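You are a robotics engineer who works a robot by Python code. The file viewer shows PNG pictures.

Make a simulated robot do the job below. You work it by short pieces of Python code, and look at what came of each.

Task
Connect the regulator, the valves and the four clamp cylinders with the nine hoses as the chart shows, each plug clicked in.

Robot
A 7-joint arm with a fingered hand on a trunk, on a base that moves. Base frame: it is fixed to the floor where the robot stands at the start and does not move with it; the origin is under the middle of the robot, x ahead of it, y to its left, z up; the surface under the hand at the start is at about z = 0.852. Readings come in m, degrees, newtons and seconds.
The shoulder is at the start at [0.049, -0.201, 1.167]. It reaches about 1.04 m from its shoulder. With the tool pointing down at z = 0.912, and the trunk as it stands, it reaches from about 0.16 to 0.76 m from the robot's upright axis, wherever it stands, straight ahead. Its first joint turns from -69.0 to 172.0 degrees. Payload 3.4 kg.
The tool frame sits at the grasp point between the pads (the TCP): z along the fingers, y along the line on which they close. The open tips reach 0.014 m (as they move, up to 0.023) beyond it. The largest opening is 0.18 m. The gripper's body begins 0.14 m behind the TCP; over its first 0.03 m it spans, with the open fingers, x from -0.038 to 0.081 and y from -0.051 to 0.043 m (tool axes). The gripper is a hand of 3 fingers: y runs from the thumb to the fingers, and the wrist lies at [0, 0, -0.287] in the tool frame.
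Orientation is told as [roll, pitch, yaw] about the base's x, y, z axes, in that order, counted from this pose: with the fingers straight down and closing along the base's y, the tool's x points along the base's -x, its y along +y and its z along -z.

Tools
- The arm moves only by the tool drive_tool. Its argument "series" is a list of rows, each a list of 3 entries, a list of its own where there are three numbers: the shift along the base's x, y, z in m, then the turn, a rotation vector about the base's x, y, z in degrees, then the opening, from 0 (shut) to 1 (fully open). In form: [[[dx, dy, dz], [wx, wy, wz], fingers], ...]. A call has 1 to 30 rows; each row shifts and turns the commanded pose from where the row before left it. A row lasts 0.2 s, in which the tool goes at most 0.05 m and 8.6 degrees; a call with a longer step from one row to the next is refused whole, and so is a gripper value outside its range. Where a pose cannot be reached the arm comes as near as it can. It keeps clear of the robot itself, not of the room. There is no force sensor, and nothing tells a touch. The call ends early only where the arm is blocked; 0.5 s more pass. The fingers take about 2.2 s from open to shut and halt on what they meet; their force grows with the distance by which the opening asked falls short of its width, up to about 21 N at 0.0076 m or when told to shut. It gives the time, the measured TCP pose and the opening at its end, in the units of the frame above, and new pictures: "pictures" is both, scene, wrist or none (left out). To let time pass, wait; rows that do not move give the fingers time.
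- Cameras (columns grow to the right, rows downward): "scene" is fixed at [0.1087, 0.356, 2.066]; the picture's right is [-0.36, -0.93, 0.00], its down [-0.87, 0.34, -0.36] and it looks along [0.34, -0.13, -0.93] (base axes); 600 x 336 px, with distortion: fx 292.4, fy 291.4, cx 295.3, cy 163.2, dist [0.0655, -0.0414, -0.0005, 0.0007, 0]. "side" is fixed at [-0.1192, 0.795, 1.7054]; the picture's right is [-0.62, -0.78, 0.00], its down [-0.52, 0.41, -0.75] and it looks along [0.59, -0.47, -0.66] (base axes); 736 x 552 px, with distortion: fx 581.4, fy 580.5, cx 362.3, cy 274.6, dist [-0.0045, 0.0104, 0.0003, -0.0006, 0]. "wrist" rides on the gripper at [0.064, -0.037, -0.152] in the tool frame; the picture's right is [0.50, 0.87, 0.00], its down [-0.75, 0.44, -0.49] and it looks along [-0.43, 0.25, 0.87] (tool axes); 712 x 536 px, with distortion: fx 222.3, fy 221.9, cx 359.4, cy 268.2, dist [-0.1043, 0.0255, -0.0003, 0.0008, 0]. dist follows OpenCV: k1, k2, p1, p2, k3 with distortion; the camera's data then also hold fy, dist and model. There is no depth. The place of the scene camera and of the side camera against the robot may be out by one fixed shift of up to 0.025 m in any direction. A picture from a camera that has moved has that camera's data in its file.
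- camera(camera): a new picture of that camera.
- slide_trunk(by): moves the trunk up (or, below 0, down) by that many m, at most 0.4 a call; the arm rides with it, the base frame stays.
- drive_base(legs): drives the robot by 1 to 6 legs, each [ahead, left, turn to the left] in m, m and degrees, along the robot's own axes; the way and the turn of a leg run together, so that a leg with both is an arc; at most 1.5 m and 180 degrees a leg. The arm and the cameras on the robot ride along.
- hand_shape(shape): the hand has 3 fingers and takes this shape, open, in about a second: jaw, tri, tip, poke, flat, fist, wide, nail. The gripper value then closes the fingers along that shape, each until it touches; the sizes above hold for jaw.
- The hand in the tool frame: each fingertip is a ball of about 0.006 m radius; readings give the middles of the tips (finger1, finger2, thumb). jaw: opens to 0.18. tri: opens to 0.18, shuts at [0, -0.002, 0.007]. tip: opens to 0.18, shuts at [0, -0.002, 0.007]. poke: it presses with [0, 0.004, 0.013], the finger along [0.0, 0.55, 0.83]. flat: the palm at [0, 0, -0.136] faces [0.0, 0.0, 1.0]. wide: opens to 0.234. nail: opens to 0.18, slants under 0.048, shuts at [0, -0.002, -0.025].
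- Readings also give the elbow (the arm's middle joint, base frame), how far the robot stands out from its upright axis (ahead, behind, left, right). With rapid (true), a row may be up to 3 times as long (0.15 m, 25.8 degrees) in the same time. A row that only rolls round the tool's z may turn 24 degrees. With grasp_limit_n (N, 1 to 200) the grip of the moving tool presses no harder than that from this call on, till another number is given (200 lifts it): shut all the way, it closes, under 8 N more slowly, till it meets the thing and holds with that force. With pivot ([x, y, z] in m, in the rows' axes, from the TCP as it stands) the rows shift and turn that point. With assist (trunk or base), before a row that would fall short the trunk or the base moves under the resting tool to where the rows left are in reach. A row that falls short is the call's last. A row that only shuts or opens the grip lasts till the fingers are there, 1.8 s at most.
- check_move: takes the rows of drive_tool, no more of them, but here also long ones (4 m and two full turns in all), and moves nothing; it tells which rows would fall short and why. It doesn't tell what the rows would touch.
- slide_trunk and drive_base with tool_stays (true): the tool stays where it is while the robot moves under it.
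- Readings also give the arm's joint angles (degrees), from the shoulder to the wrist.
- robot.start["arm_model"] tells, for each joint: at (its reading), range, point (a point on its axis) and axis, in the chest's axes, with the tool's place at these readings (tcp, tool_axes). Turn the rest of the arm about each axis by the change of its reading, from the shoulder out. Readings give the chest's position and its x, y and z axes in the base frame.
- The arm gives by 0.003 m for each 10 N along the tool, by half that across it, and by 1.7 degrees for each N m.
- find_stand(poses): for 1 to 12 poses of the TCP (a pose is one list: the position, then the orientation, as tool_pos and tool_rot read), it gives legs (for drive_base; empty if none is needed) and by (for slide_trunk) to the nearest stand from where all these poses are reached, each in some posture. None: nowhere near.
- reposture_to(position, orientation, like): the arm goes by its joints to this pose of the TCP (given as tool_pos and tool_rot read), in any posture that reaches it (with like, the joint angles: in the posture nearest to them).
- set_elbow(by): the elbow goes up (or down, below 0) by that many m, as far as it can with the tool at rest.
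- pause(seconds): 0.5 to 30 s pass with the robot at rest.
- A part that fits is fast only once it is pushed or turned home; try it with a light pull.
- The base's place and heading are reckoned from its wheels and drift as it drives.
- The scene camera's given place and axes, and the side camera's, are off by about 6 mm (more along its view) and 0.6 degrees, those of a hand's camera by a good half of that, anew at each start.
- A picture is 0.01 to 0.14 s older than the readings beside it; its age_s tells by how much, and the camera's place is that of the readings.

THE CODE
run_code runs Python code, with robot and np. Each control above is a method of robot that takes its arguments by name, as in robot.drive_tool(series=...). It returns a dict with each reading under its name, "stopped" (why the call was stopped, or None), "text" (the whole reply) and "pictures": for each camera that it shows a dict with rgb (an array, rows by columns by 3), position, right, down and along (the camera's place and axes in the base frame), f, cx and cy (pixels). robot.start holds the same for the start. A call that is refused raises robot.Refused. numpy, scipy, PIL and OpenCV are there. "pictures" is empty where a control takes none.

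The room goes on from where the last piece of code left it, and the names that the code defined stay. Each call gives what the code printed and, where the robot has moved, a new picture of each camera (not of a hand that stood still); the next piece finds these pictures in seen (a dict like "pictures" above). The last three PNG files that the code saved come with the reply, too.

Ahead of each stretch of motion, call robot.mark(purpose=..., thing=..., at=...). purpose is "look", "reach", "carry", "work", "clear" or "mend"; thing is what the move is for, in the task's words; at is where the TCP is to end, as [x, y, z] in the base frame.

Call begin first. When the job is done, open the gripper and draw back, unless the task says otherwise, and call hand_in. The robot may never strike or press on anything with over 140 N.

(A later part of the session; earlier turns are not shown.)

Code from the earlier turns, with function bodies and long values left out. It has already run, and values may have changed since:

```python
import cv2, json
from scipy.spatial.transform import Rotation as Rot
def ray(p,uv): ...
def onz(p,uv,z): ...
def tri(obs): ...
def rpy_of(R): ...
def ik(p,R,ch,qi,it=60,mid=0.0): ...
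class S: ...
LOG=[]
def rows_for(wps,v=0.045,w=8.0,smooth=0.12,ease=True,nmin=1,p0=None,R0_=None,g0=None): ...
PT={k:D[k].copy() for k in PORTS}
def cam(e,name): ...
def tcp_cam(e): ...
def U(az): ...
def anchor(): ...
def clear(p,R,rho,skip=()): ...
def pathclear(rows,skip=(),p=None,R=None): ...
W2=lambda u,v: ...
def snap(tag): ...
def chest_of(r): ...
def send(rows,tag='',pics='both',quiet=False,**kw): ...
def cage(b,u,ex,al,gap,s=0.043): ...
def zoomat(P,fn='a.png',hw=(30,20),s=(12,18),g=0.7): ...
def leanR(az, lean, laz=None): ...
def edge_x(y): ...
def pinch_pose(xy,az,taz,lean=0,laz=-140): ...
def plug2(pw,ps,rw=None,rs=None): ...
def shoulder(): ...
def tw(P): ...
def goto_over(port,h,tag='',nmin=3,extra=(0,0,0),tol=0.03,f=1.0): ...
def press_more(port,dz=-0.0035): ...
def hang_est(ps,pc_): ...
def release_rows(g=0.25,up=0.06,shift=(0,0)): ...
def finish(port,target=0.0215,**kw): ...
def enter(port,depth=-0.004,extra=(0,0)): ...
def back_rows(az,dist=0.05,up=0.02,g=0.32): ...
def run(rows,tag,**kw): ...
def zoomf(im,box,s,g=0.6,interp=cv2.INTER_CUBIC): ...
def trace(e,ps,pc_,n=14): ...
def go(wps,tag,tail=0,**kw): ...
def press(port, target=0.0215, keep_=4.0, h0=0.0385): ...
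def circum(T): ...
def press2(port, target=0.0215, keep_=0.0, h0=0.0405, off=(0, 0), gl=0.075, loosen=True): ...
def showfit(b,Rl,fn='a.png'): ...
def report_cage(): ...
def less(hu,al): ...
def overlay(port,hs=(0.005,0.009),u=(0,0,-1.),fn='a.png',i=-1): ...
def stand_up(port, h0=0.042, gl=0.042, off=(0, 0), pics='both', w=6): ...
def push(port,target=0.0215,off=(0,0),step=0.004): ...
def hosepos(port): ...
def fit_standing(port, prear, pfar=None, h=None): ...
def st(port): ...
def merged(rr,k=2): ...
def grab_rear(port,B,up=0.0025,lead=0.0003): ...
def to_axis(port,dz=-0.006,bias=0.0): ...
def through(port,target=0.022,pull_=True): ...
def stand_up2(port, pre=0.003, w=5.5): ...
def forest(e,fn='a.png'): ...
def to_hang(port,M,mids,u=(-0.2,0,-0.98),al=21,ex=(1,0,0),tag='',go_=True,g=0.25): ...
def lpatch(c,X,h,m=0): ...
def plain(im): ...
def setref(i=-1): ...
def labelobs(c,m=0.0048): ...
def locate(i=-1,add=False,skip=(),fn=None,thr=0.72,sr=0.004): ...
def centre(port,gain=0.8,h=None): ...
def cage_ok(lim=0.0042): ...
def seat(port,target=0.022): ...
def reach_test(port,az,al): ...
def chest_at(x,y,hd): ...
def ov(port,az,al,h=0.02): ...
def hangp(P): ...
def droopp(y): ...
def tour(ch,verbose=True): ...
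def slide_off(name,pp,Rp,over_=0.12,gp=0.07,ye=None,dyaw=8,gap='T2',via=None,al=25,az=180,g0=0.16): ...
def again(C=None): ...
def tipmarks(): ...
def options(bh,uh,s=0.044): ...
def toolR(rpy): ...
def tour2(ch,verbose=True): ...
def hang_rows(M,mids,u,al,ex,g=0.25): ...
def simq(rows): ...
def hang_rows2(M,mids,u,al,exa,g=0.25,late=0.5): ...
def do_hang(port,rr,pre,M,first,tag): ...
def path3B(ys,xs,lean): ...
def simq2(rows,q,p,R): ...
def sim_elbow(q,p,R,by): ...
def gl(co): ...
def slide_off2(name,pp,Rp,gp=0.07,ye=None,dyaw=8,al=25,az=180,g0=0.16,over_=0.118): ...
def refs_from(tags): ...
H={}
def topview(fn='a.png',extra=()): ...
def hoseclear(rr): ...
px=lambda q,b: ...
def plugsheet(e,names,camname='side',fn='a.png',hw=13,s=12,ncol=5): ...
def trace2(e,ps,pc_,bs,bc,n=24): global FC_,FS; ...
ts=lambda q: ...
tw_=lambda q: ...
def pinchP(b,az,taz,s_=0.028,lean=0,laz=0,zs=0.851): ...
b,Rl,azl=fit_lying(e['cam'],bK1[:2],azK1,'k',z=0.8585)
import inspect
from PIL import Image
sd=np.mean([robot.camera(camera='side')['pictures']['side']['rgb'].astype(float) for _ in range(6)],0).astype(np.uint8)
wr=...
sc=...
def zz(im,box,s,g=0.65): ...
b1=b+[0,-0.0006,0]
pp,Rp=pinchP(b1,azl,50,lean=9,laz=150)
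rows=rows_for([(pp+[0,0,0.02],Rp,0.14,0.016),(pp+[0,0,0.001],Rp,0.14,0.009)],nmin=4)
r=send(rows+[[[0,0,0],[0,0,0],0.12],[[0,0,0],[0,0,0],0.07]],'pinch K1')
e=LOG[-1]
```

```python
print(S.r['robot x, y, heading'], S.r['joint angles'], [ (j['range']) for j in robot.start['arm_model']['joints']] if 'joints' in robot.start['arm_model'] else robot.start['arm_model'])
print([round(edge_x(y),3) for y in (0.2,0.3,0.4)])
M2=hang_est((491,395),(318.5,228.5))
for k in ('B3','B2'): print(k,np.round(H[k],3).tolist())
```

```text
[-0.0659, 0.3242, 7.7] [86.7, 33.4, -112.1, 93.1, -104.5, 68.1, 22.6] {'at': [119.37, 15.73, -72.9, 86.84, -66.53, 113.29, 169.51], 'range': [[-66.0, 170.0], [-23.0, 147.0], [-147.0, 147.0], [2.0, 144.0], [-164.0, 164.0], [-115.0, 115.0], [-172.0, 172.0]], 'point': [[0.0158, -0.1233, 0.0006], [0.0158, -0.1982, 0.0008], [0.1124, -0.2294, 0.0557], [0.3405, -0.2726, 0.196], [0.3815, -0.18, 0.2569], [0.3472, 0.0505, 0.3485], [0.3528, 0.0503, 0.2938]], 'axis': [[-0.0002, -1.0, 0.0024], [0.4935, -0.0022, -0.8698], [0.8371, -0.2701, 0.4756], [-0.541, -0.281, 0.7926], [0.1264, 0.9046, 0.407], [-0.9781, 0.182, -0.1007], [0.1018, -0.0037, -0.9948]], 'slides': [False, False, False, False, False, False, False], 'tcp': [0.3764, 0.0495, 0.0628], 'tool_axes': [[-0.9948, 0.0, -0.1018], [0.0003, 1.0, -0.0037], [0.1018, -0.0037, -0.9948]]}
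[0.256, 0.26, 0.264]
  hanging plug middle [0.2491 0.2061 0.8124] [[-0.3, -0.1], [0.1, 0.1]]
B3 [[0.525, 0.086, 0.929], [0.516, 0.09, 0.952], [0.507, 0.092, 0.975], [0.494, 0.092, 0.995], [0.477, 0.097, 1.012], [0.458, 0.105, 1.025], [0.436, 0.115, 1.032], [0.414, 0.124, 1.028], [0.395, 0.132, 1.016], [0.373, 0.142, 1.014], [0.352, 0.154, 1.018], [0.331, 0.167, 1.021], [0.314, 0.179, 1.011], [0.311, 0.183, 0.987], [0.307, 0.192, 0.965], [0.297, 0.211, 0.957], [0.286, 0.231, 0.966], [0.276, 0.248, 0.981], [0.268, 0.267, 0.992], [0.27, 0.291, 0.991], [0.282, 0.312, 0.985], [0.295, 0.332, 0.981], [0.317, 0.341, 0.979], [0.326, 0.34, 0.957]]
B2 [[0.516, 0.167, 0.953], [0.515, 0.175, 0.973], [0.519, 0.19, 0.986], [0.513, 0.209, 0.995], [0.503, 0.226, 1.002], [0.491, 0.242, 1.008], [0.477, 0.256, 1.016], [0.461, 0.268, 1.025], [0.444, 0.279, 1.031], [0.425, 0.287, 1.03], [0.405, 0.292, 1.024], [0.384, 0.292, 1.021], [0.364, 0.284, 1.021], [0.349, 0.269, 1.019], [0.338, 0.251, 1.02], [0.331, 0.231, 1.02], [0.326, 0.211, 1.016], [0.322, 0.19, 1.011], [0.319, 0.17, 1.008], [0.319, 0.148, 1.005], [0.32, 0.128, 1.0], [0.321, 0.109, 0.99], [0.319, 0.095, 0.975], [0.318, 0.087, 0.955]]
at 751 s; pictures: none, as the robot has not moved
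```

```python
def thumb(R): return np.degrees(np.arctan2(-R[1,1],-R[0,1]))%360
def tool_list(p,R): return list(map(float,p))+list(map(float,rpy_of(R)))
for P in ([0.21,0.30,0.76],[0.21,0.36,0.78],[0.235,0.40,0.78]):
  for exa in (280,300):
    u=np.array([-0.1,0.1,-0.99]); u/=np.linalg.norm(u)
    pc,Rc=cage(np.array(P),u,U(exa),22,'T2')
    print(P,exa,'thumb %.0f'%thumb(Rc),'z',Rc[:,2].round(2),'clear',clear(pc,Rc,0.02))
    o=robot.find_stand(poses=[tool_list(pc,Rc)]); print('   ',o.get('legs'),o.get('by'))
    ch0=chest_of(S.r)
    for stn in ((-0.066,0.324,7.7),(-0.163,0.311,7.7),(-0.163,0.355,7.7)):
        ch=chest_at(*stn); q,er=ik(pc,Rc,ch,np.array([60,30,-100,120,-100,70,-150.]),it=80,mid=0.05); print('      ',stn,np.round(q).tolist(),np.round(er,4))
```

```text
[0.21, 0.3, 0.76] 280 thumb 219 z [-0.03 -0.27 -0.96] clear (np.float64(-0.0036773569429389254), 'table', 33)
    [] 0.0
       (-0.066, 0.324, 7.7) [68.0, 23.0, -107.0, 109.0, -115.0, 89.0, -120.0] 0.0
       (-0.163, 0.311, 7.7) [71.0, 23.0, -105.0, 95.0, -110.0, 87.0, -134.0] 0.0001
       (-0.163, 0.355, 7.7) [71.0, 29.0, -105.0, 100.0, -112.0, 86.0, -136.0] 0.0001
[0.21, 0.3, 0.76] 300 thumb 239 z [ 0.09 -0.23 -0.97] clear (np.float64(-0.0004203474888413534), 'table', 33)
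    [] 0.0
       (-0.066, 0.324, 7.7) [70.0, 22.0, -111.0, 115.0, -121.0, 88.0, -131.0] 0.0
       (-0.163, 0.311, 7.7) [72.0, 24.0, -107.0, 103.0, -117.0, 84.0, -146.0] 0.0001
       (-0.163, 0.355, 7.7) [73.0, 30.0, -108.0, 107.0, -119.0, 83.0, -148.0] 0.0001
[0.21, 0.36, 0.78] 280 thumb 219 z [-0.03 -0.27 -0.96] clear (np.float64(0.009195503255205044), 'table', 31)
    [] 0.0
       (-0.066, 0.324, 7.7) [69.0, 14.0, -105.0, 104.0, -110.0, 92.0, -118.0] 0.0
       (-0.163, 0.311, 7.7) [72.0, 14.0, -103.0, 90.0, -107.0, 89.0, -133.0] 0.0001
       (-0.163, 0.355, 7.7) [72.0, 21.0, -104.0, 96.0, -108.0, 89.0, -133.0] 0.0001
[0.21, 0.36, 0.78] 300 thumb 239 z [ 0.09 -0.23 -0.97] clear (np.float64(0.011118716738668018), 'table', 30)
    [] 0.0
       (-0.066, 0.324, 7.7) [71.0, 13.0, -108.0, 110.0, -117.0, 91.0, -130.0] 0.0001
       (-0.163, 0.311, 7.7) [74.0, 15.0, -106.0, 97.0, -113.0, 87.0, -145.0] 0.0001
       (-0.163, 0.355, 7.7) [74.0, 22.0, -106.0, 103.0, -115.0, 86.0, -145.0] 0.0001
[0.235, 0.4, 0.78] 280 thumb 219 z [-0.03 -0.27 -0.96] clear (np.float64(-0.007279663075031912), 'table', 28)
    [] 0.0
       (-0.066, 0.324, 7.7) [70.0, 9.0, -104.0, 95.0, -108.0, 91.0, -122.0] 0.0
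       (-0.163, 0.311, 7.7) [72.0, 9.0, -102.0, 81.0, -106.0, 89.0, -137.0] 0.0002
       (-0.163, 0.355, 7.7) [73.0, 15.0, -103.0, 87.0, -107.0, 89.0, -137.0] 0.0001
[0.235, 0.4, 0.78] 300 thumb 239 z [ 0.09 -0.23 -0.97] clear (np.float64(-0.006206956375986556), 'table', 28)
    [] 0.0
       (-0.066, 0.324, 7.7) [72.0, 9.0, -107.0, 102.0, -114.0, 90.0, -134.0] 0.0
       (-0.163, 0.311, 7.7) [74.0, 10.0, -104.0, 88.0, -111.0, 86.0, -149.0] 0.0001
       (-0.163, 0.355, 7.7) [74.0, 16.0, -105.0, 94.0, -113.0, 86.0, -149.0] 0.0001
at 751 s; pictures: scene, wrist, side
```

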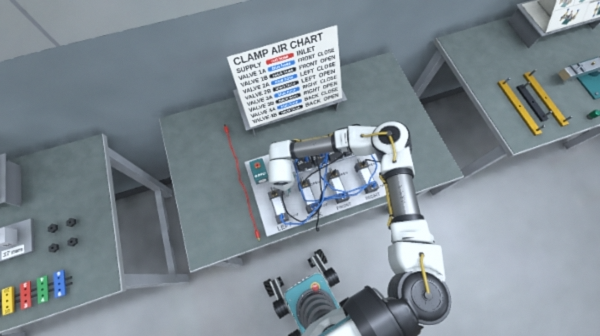

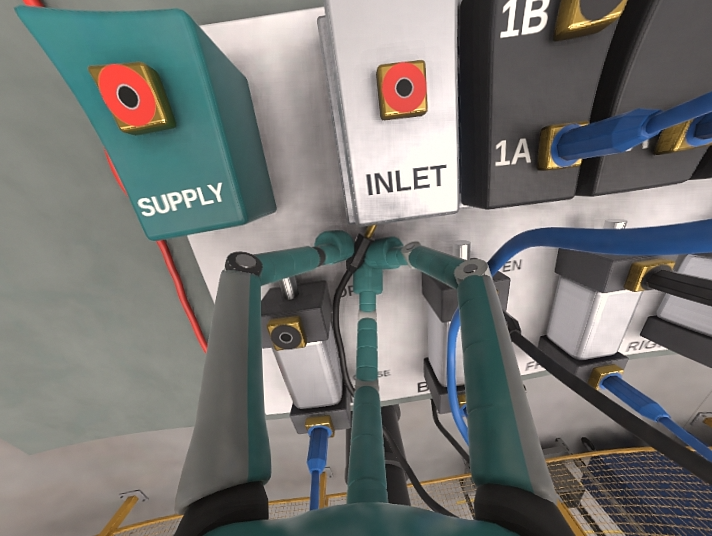

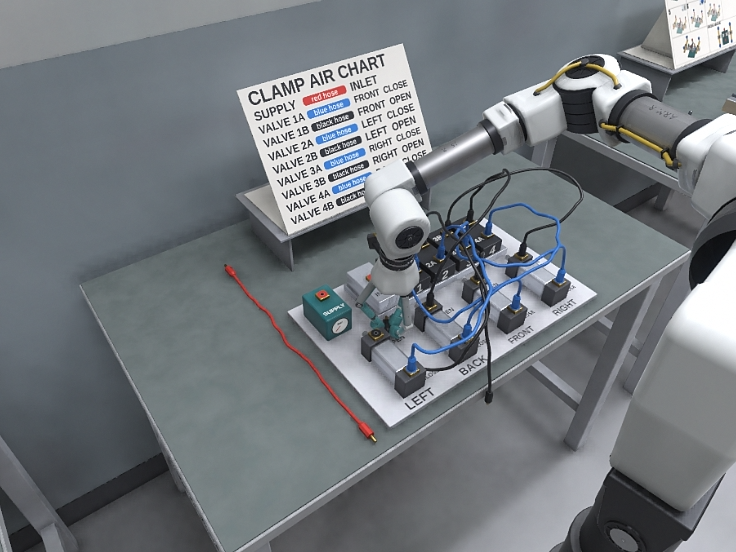

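```python
p0=S.p.copy(); Ra=S.R.copy()
wA=[(p0+[-0.002,0.004,0.055],Ra,0.07,0.018),([0.452,0.335,0.985],leanR(75,9,130),0.07,0.03),([0.42,0.375,1.07],leanR(115,5,120),0.07,0.035)]
wB=[([0.33,0.385,1.15],leanR(165,3,120),0.07,0.04),([0.22,0.36,1.08],leanR(210,8,120),0.07,0.04),([0.175,0.33,0.92],leanR(232,14,110),0.07,0.04),([0.18,0.32,0.83],leanR(232,20,110),0.07,0.025)]
rr=rows_for(wA+wB,smooth=0.08); pathclear(rr); Q,E=simq(rr); print(len(rr)); print(np.round(Q[::3]).astype(int)); print(E.max())
o=robot.check_move(series=merged(rr)); print(o['text'][:900])
```

```text
least clearance 6.9 mm ('board', 24) row 0 of 33
33
[[  87   34 -112   93 -104   68   22]
 [  91   34 -109   96 -100   73   19]
 [  95   27 -107   93  -94   80   -1]
 [  99   26 -104   94  -88   83  -23]
 [ 102   25 -101   96  -83   86  -44]
 [ 105   25  -98  102  -80   89  -62]
 [ 107   25  -95  107  -77   90  -79]
 [ 105   23  -97  117  -80   89  -91]
 [ 102   18 -101  125  -85   86 -101]
 [  94   12 -113  125  -98   83 -107]
 [  86    6 -121  118 -106   82 -108]]
2.5209592698917125e-05
every row is in reach
fingertips at the last pose, as now bent (base frame): [[0.181, 0.325, 0.825], [0.188, 0.322, 0.827], [0.172, 0.307, 0.828]]
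at 751 s; pictures: scene, wrist, side
```

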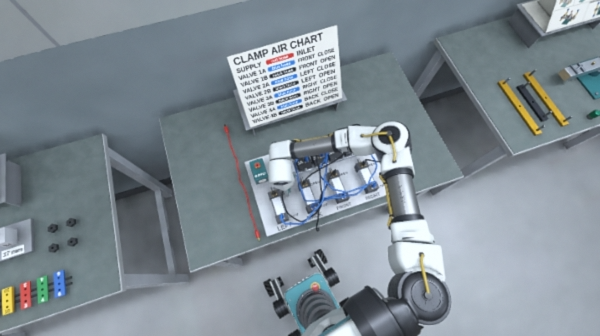

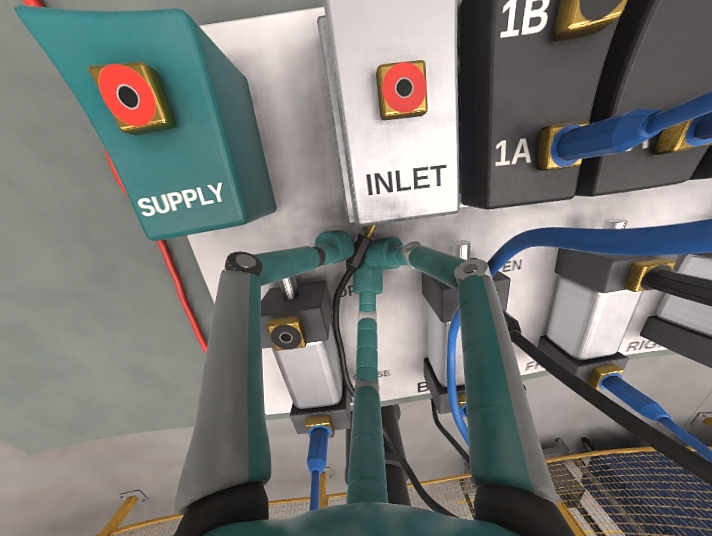

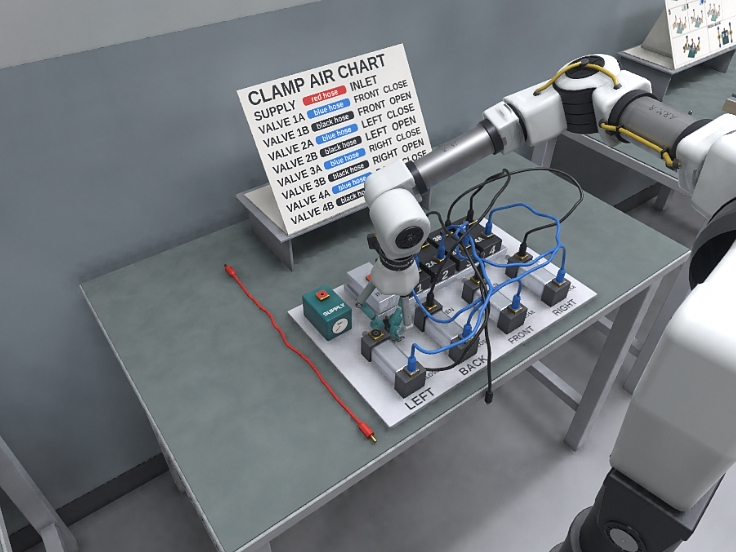

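```python
robot.mark(purpose='mend',thing='pulled-out black plug, to the table edge for a re-grip',at=[0.18,0.32,0.83])
RR=rr
r=send(RR[:13],'K1 lifted'); print(r['gripper_width'])
def views(e=None,sb=(280,150,640,480),cb=(230,100,410,270),n=('a.png','b.png')):
    e=LOG[-1] if e is None else e
    Image.fromarray(zz(e['pics']['side']['rgb'],sb,3,0.85)).save(n[0]); Image.fromarray(zz(e['pics']['scene']['rgb'],cb,6,0.85)).save(n[1])
views()
```

```text
t 754.1 stop None pos [0.408  0.3786 1.0821] err [0.3 2.3 1.3] rot [ 0.1 -0.   0.1] w 0.0175 q [103, 24, -101, 96, -82, 86, -44] tips [[4.0, 7.0, 4.0], [-3.6, 7.0, 5.3], [0.2, -14.0, 5.6]]
0.0175
at 754 s; pictures: scene, wrist, side, a.png, b.png
```

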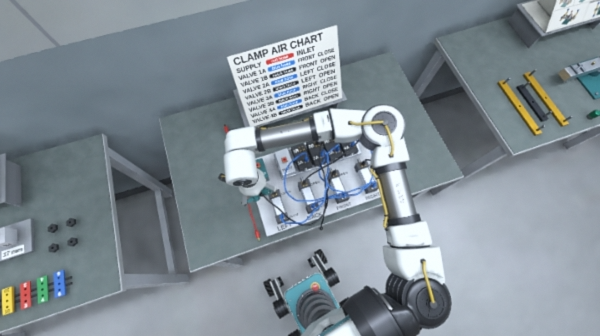

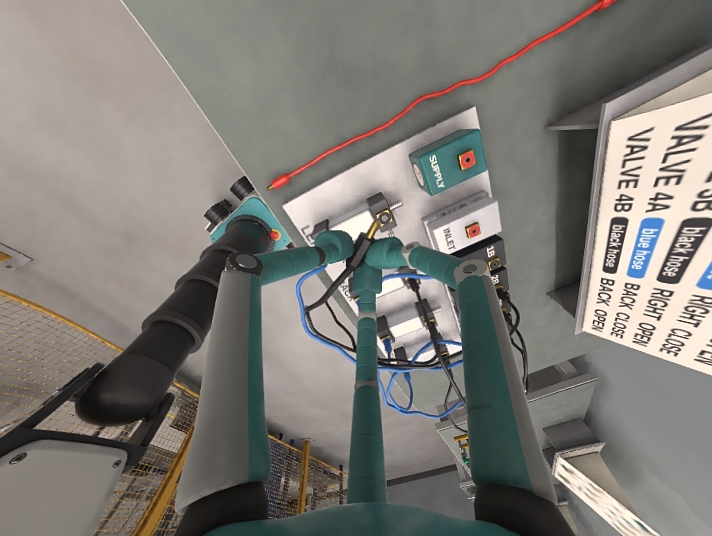

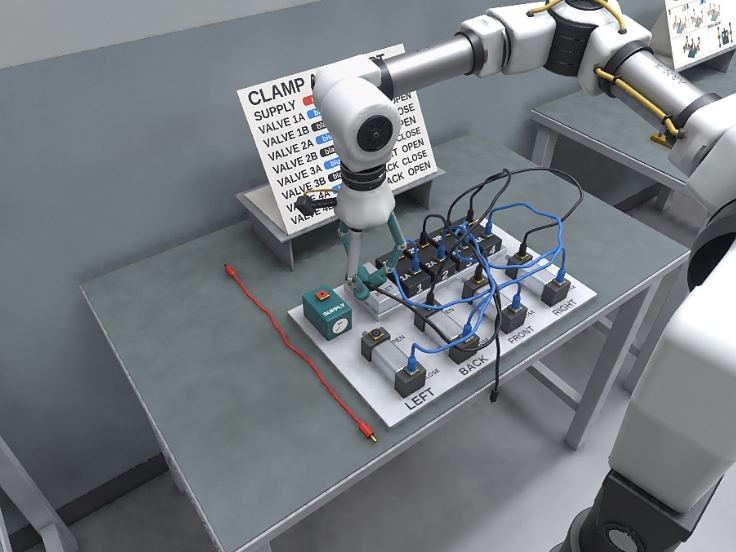

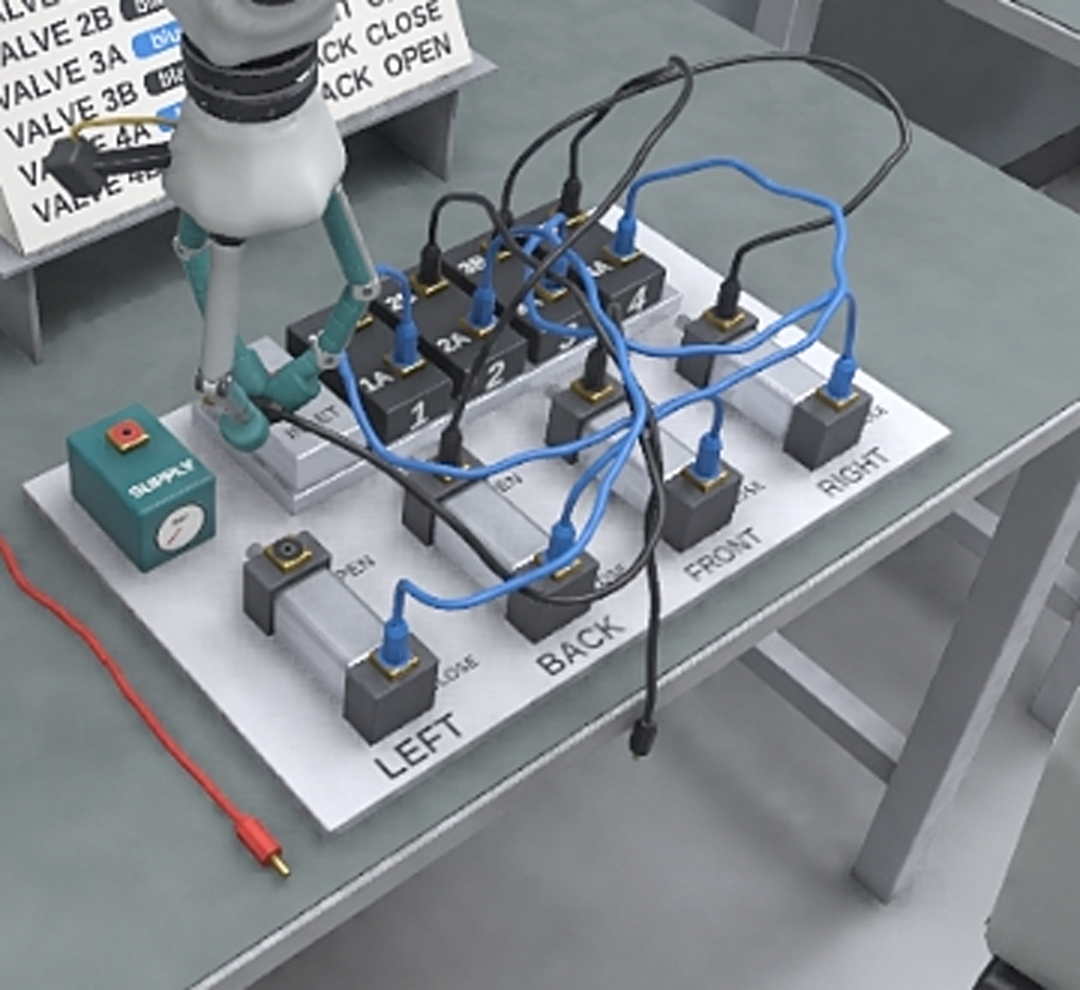

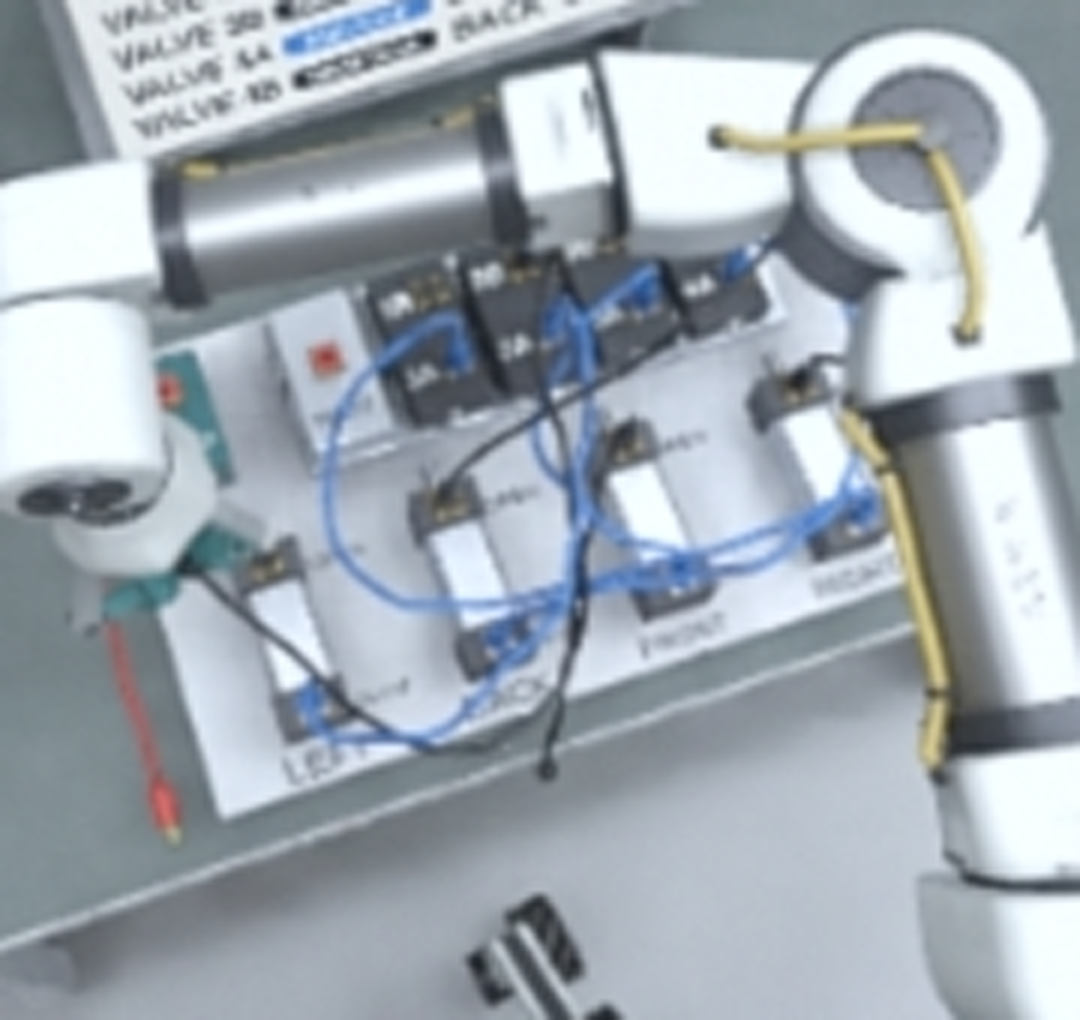

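```python
def avgim(n,k=6): return np.mean([robot.camera(camera=n)['pictures'][n]['rgb'].astype(float) for _ in range(k)],0).astype(np.uint8)
sd=avgim('side'); wr=avgim('wrist',3); sc=avgim('scene')
Image.fromarray(zz(sd,(440,215,530,370),8)).save('a.png')
Image.fromarray(zz(wr,(290,270,480,430),6)).save('b.png')
Image.fromarray(zz(sc,(295,145,355,235),13)).save('c.png')
```

```text
at 760 s; pictures: a.png, b.png, c.png
```

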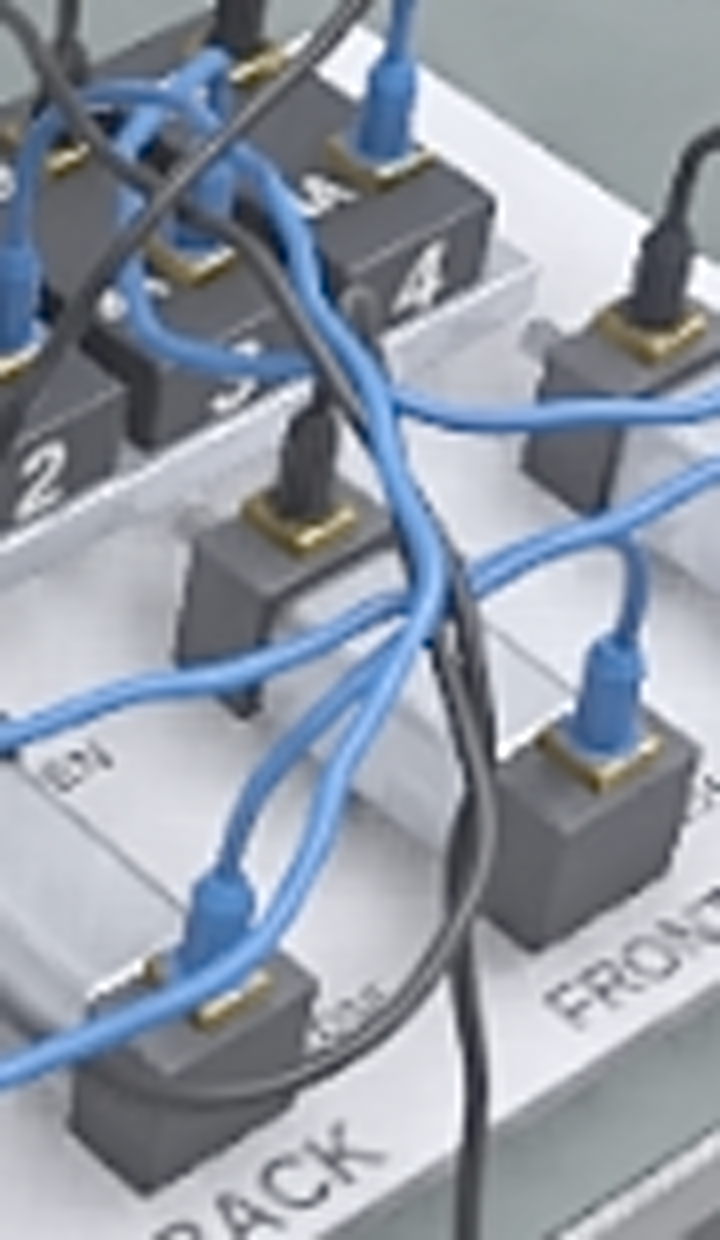

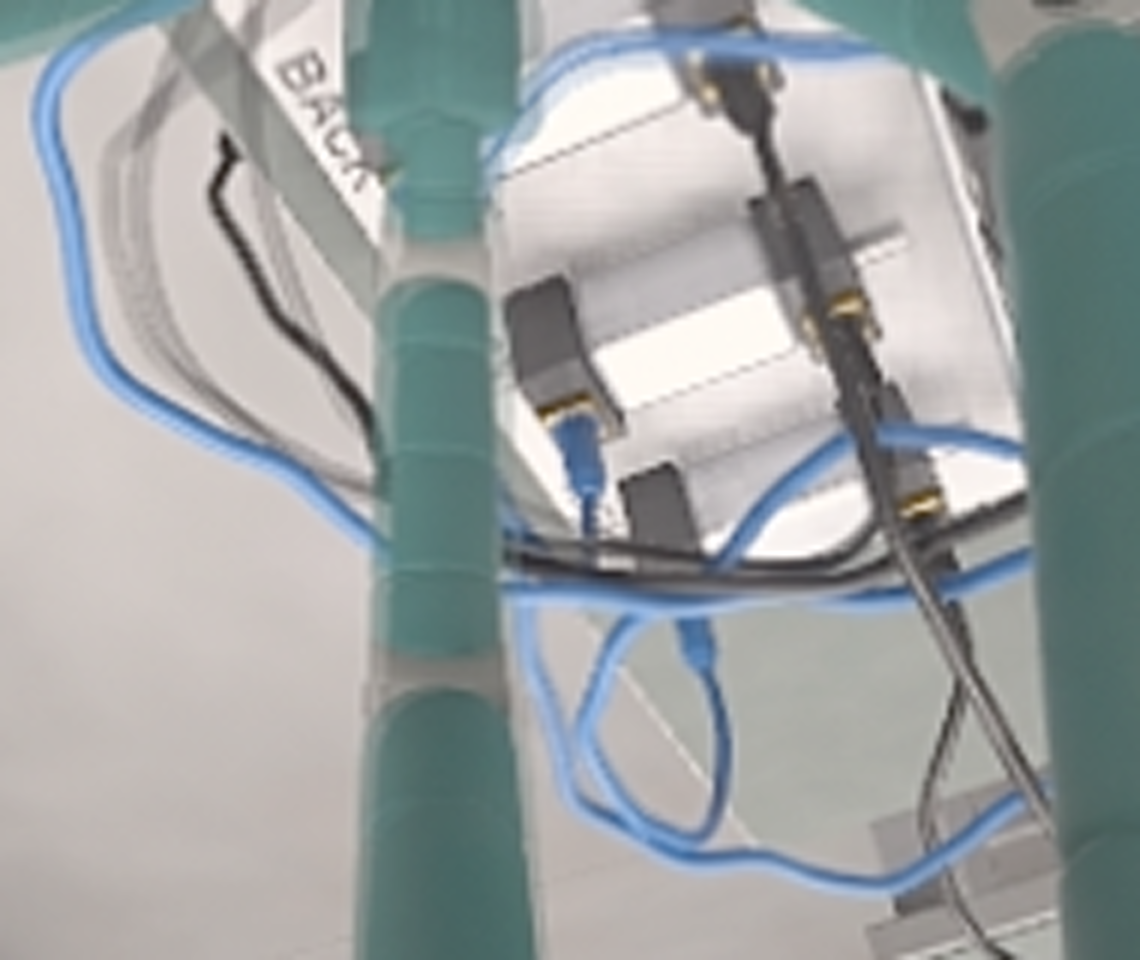

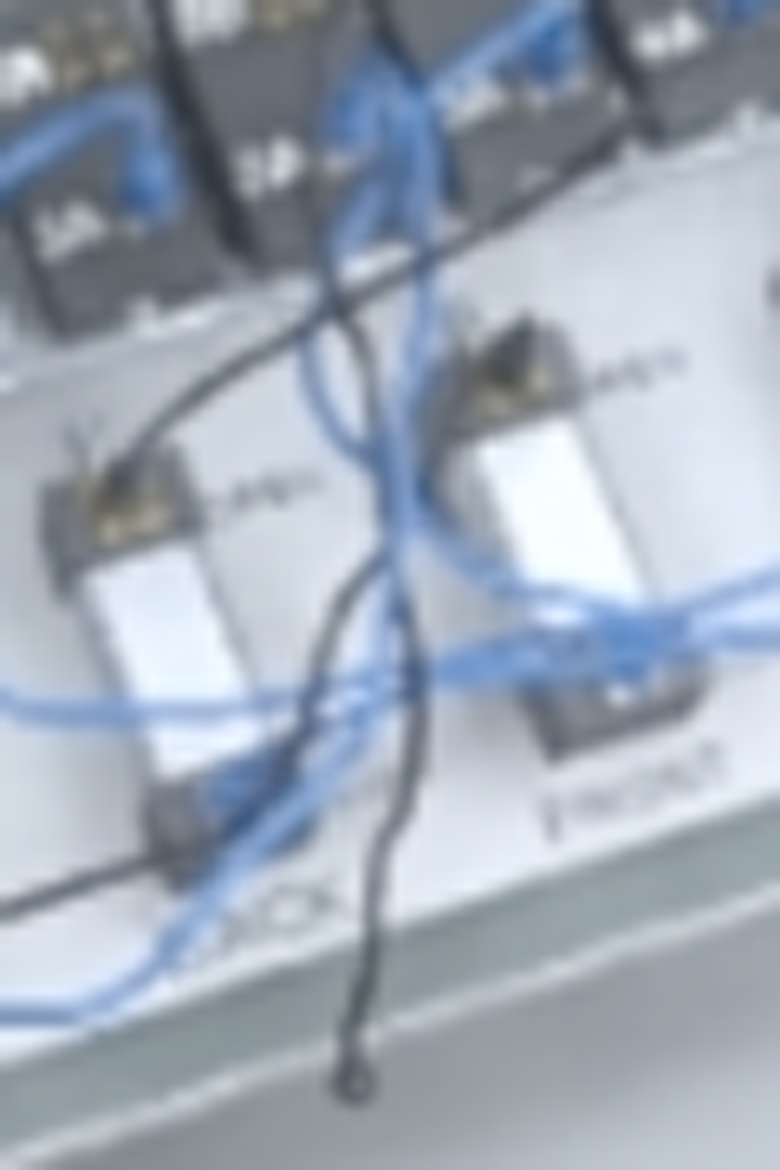

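```python
e=snap('K1 lifted 2'); views()
Image.fromarray(e['pics']['wrist']['rgb']).resize((1424,1072),Image.LANCZOS).save('c.png')
```

```text
at 760 s; pictures: a.png, b.png, c.png
```

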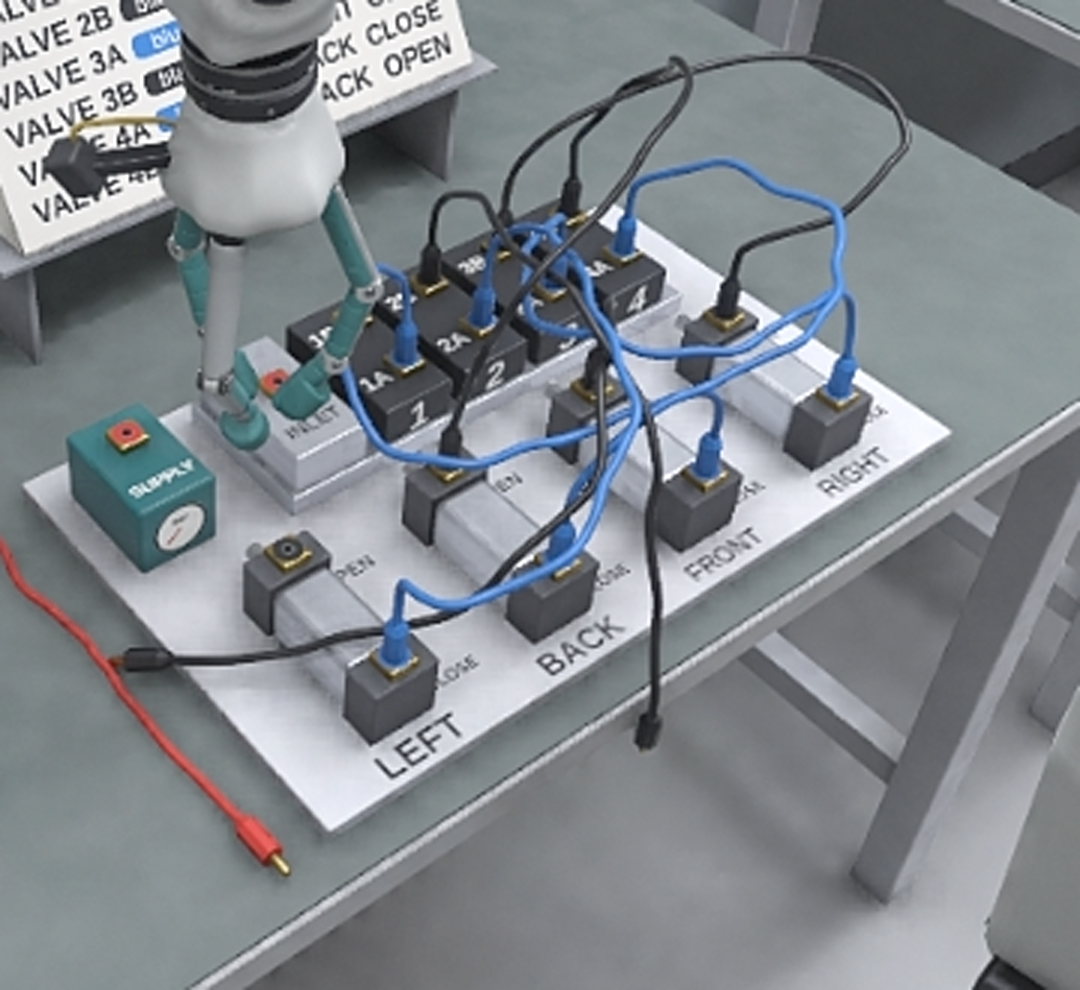

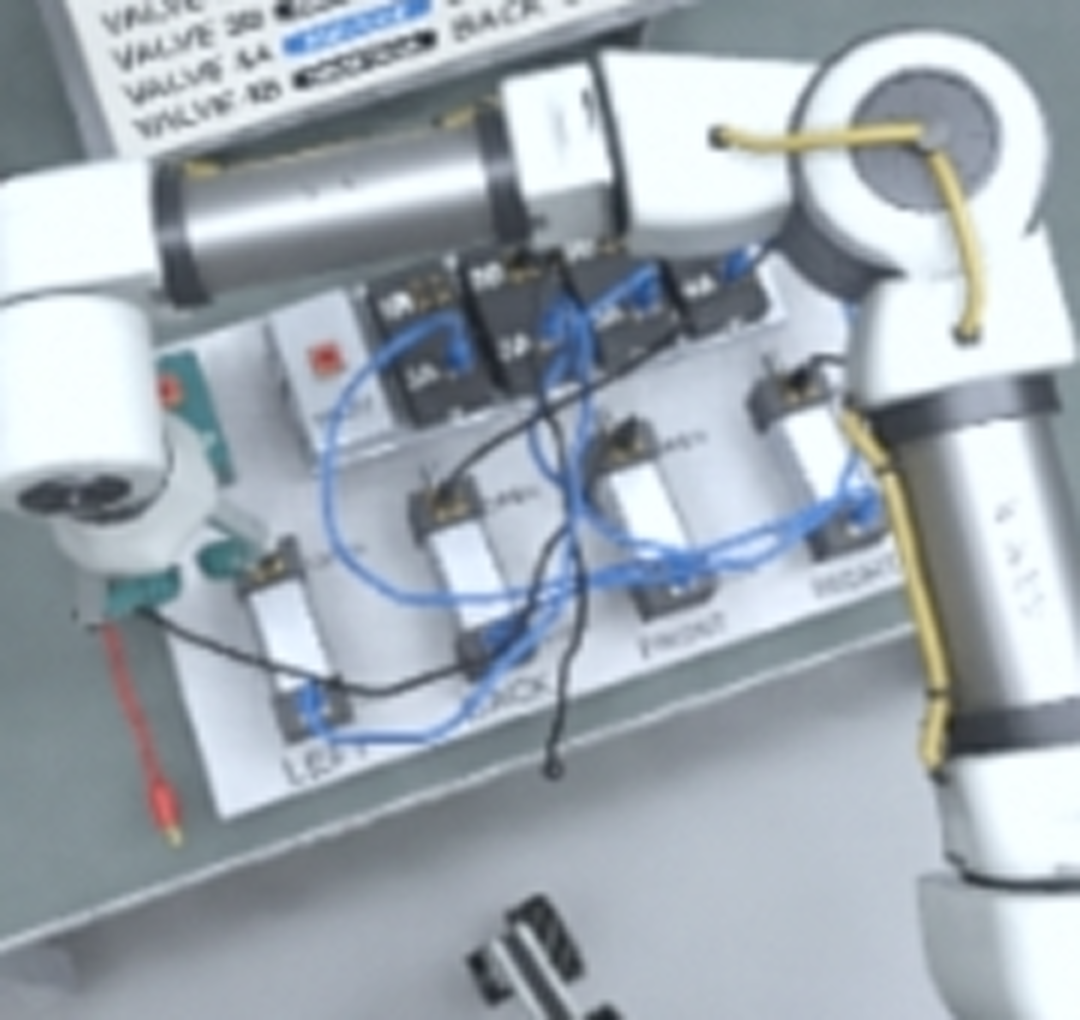

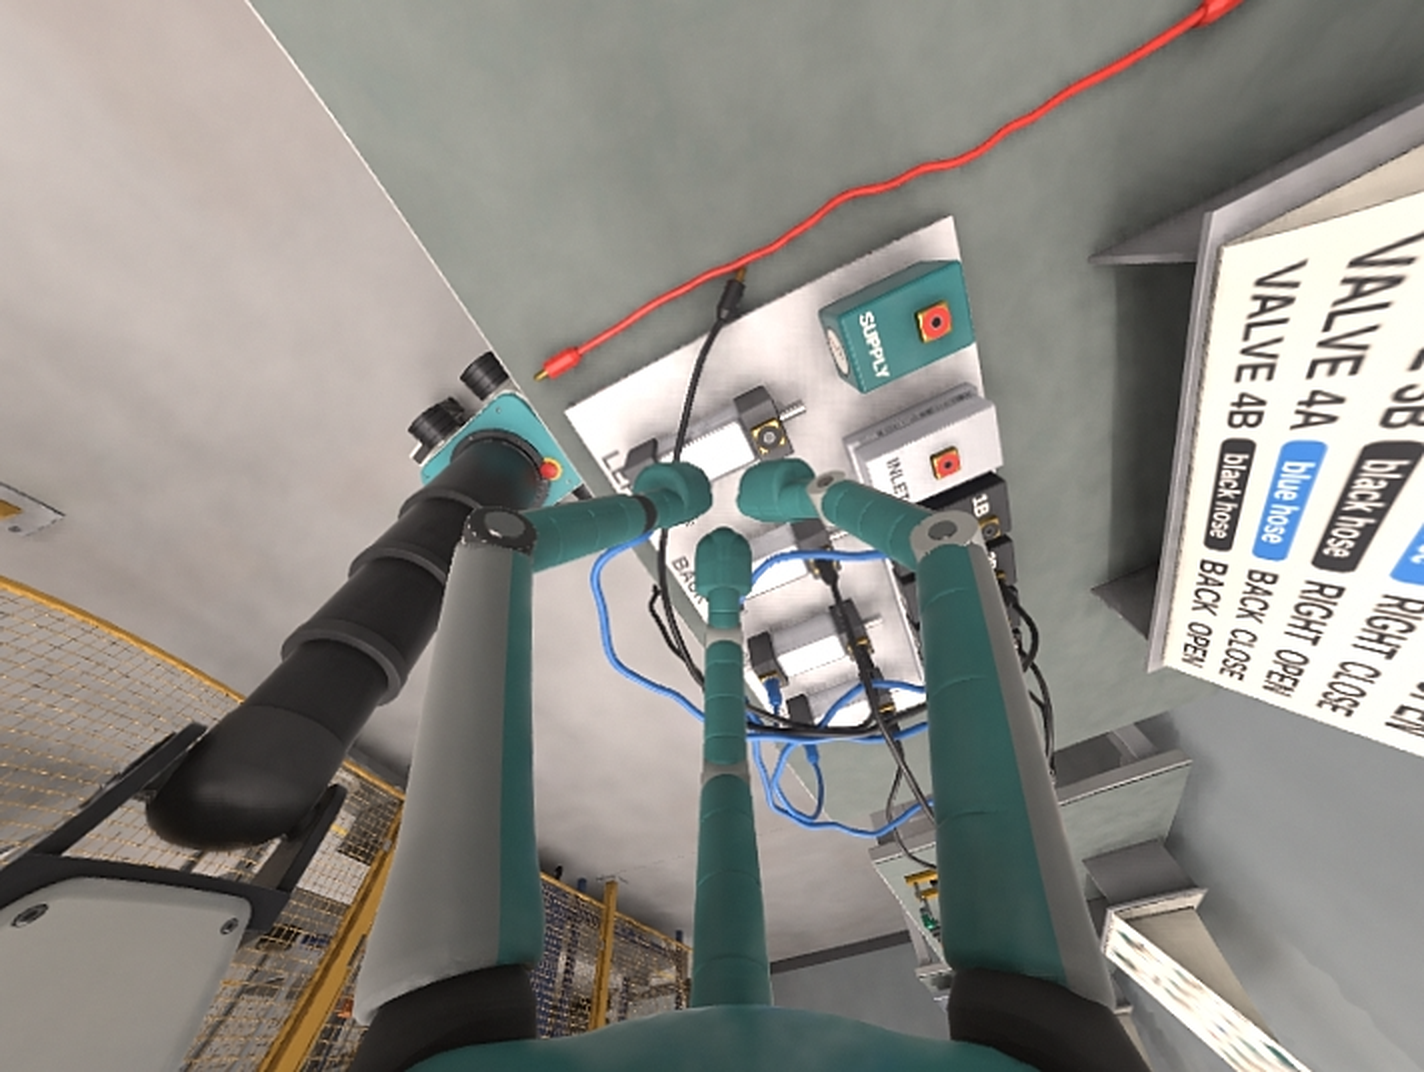

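```python
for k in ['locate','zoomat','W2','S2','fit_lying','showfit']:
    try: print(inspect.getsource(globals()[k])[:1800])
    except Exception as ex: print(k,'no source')
e=LOG[-1]; e['cam']=cam(e,'wrist'); e['tcp']=tcp_cam(e)
A,ra=tri([(e['cam'],(366.5,148)),(cam(e,'side'),(328.5,369.5))]); print(A,ra)
zoomat(A,hw=(30,24),s=(12,15))
```

```text
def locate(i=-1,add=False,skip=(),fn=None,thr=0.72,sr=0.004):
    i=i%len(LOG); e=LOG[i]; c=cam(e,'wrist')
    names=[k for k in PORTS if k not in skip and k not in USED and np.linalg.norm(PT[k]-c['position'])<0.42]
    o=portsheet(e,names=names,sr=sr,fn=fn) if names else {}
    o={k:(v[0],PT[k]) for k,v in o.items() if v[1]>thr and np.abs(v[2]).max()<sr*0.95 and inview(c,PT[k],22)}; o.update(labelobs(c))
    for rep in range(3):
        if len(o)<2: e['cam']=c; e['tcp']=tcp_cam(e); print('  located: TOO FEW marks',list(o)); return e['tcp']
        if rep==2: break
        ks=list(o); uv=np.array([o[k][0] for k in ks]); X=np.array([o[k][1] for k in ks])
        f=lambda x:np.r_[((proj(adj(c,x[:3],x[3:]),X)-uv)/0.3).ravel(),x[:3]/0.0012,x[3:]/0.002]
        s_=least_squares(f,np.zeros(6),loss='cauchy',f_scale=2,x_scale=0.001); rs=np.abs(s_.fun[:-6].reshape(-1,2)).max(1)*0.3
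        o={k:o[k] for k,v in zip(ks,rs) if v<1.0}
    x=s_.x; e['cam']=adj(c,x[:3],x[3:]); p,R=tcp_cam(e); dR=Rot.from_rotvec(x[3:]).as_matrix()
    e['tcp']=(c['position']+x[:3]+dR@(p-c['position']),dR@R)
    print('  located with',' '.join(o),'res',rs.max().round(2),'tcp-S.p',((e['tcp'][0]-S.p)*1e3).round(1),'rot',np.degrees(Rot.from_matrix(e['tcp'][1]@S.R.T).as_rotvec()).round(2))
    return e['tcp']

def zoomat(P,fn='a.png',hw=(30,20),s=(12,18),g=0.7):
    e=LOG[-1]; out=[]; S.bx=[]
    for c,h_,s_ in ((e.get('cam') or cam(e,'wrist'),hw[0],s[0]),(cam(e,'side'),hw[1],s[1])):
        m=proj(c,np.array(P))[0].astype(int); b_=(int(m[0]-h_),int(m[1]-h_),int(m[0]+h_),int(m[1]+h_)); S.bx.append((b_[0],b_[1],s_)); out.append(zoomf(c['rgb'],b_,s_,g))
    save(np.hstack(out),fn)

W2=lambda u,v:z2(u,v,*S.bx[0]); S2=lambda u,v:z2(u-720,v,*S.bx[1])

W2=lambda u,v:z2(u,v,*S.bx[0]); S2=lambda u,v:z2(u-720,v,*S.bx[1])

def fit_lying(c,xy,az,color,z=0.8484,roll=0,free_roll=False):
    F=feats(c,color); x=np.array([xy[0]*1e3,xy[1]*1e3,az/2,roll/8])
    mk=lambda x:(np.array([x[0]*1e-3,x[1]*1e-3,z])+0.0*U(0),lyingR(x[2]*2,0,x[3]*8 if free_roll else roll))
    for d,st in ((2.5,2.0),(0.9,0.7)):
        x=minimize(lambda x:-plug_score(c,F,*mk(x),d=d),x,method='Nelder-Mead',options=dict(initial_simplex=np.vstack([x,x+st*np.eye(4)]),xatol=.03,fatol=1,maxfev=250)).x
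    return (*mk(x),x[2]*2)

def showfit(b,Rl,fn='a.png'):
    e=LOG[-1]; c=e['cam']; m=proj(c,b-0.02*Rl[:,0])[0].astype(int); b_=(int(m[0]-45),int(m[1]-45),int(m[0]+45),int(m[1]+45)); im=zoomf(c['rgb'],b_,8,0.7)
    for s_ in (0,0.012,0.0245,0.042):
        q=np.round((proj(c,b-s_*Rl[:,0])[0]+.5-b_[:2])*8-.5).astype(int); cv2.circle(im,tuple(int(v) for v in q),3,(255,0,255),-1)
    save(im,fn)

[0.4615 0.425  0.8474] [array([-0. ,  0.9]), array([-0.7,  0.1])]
at 760 s; pictures: a.png
```

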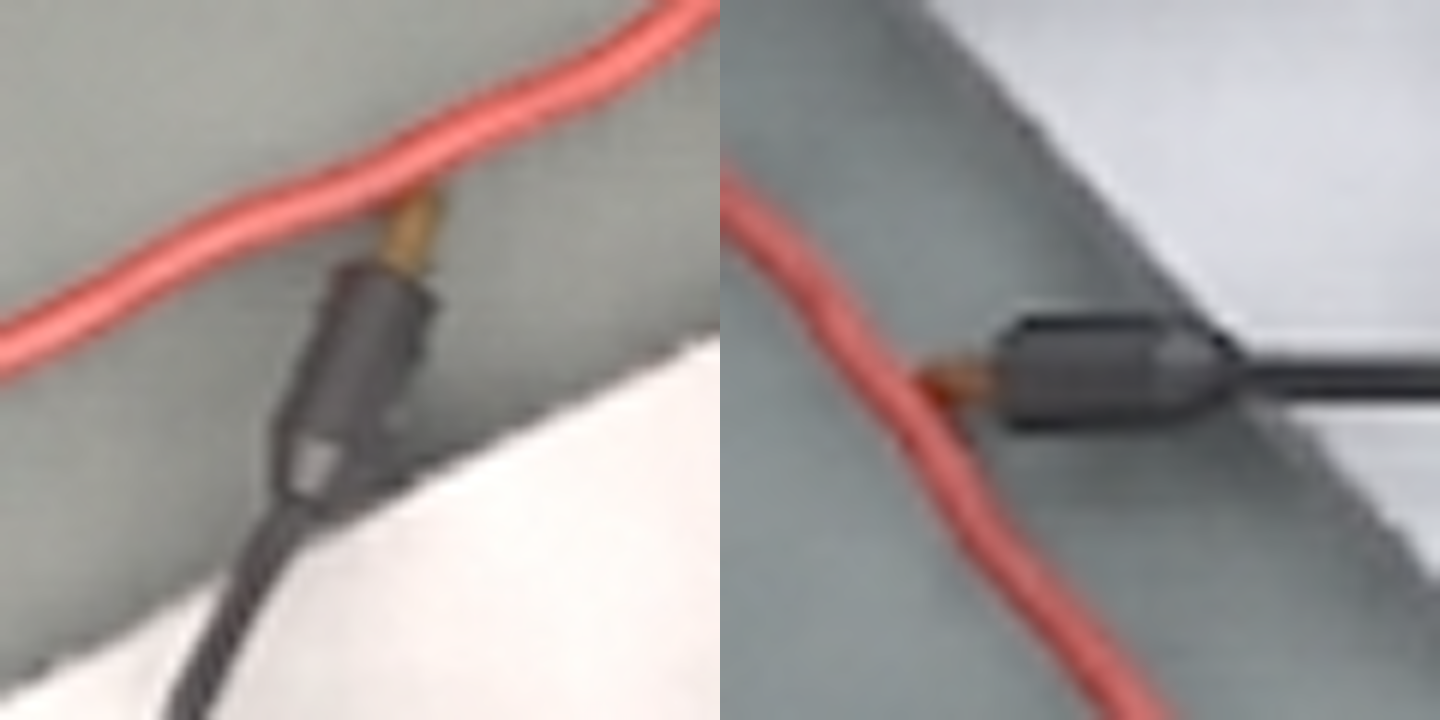

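```python
print(S.r['gripper_width']); 
S.az0,S.pit0=40,10
bh,uh=plug2((420,190),(925,385),rw=(300,500),rs=(1248,378))
e=LOG[-1]; cw=e['cam']
for q in ((720,335),(0,690)): print('plate edge',onz(cw,W2(*q),0.851))
for q in ((700,15),(430,155),(200,240),(0,350)): print('red',onz(cw,W2(*q),0.844))
# hose behind the plug
for pw_,ps_ in (((190,715),None),): print(ray(cw,W2(*pw_)))
```

```text
0.0175
  ball [0.4773 0.4412 0.8428] az 39 pitch 16 res [-0.2, 0.6, -0.7, -0.1, 0.2, 1.0, -1.4, 0.4, -0.0, 0.2]
plate edge [[0.5037 0.4088 0.851 ]]
plate edge [[0.3997 0.4143 0.851 ]]
red [[0.5178 0.4432 0.844 ]]
red [[0.4803 0.4445 0.844 ]]
red [[0.4497 0.4495 0.844 ]]
red [[0.4207 0.4504 0.844 ]]
[[-0.0456 -0.1524 -0.9873]]
at 760 s; pictures: none, as the robot has not moved
```

```python
uK=np.cos(np.radians(15))*U(39)-[0,0,np.sin(np.radians(15))]; bK=np.array([0.4776,0.4414,0.8445])
def pinchT(b,u,taz,lean,laz,s_=0.025,dz=0.0):
    R_=leanR(taz,lean,laz); c_=b-s_*u+[0,0,dz]; return c_-R_@np.array([0,-0.003,0.0058]),R_
for taz,lean,laz in ((135,18,65),(129,18,65),(125,18,65),(129,15,55),(120,18,65)):
    pp,Rp=pinchT(bK,uK,taz,lean,laz); print(taz,lean,laz,pp.round(4),clear(pp,Rp,0.018),clear(pp,Rp,0.010), (Rp.T@uK).round(2))
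pp,Rp=pinchT(bK,uK,129,18,65); pre=pp-0.033*Rp[:,2]
rr=rows_for([(pre+[-0.005,0,0.04],Rp,0.14,0.04),(pre,Rp,0.14,0.02)]); pathclear(rr); print(robot.check_move(series=rr+[[(pp-pre).tolist(),[0,0,0],0.14]])['text'][:300]); print(simq(rr)[0][-1].round())
```

```text
135 18 65 [0.4617 0.4258 0.8568] (np.float64(-0.0018514478663064719), 'board', 24) (np.float64(-0.0008193218637133253), 'board', 24) [ 1.    0.09 -0.02]
129 18 65 [0.4615 0.4256 0.8569] (np.float64(-0.0016911711463941052), 'board', 24) (np.float64(-0.0006984138630601053), 'board', 24) [ 1.   -0.02 -0.02]
125 18 65 [0.4613 0.4254 0.857 ] (np.float64(-0.001620488559827155), 'board', 24) (np.float64(-0.0005604691396807202), 'board', 24) [ 1.   -0.09 -0.02]
129 15 55 [0.4616 0.4251 0.8568] (np.float64(-0.0029372189452942458), 'board', 24) (np.float64(-0.0010099588790679903), 'board', 24) [ 1.   -0.01  0.01]
120 18 65 [0.4611 0.4253 0.857 ] (np.float64(-0.0015734457054238874), 'board', 24) (np.float64(-0.0003253945241092661), 'board', 24) [ 0.98 -0.17 -0.02]
  least clearance 30.5 mm ('board', 24) row 7 of 8
every row is in reach
fingertips at the last pose, as now bent (base frame): [[0.472, 0.425, 0.849], [0.456, 0.413, 0.855], [0.452, 0.434, 0.85]]
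[  84.   -1. -111.   49.  -84.   88.  -71.]
at 760 s; pictures: scene, wrist, side
```

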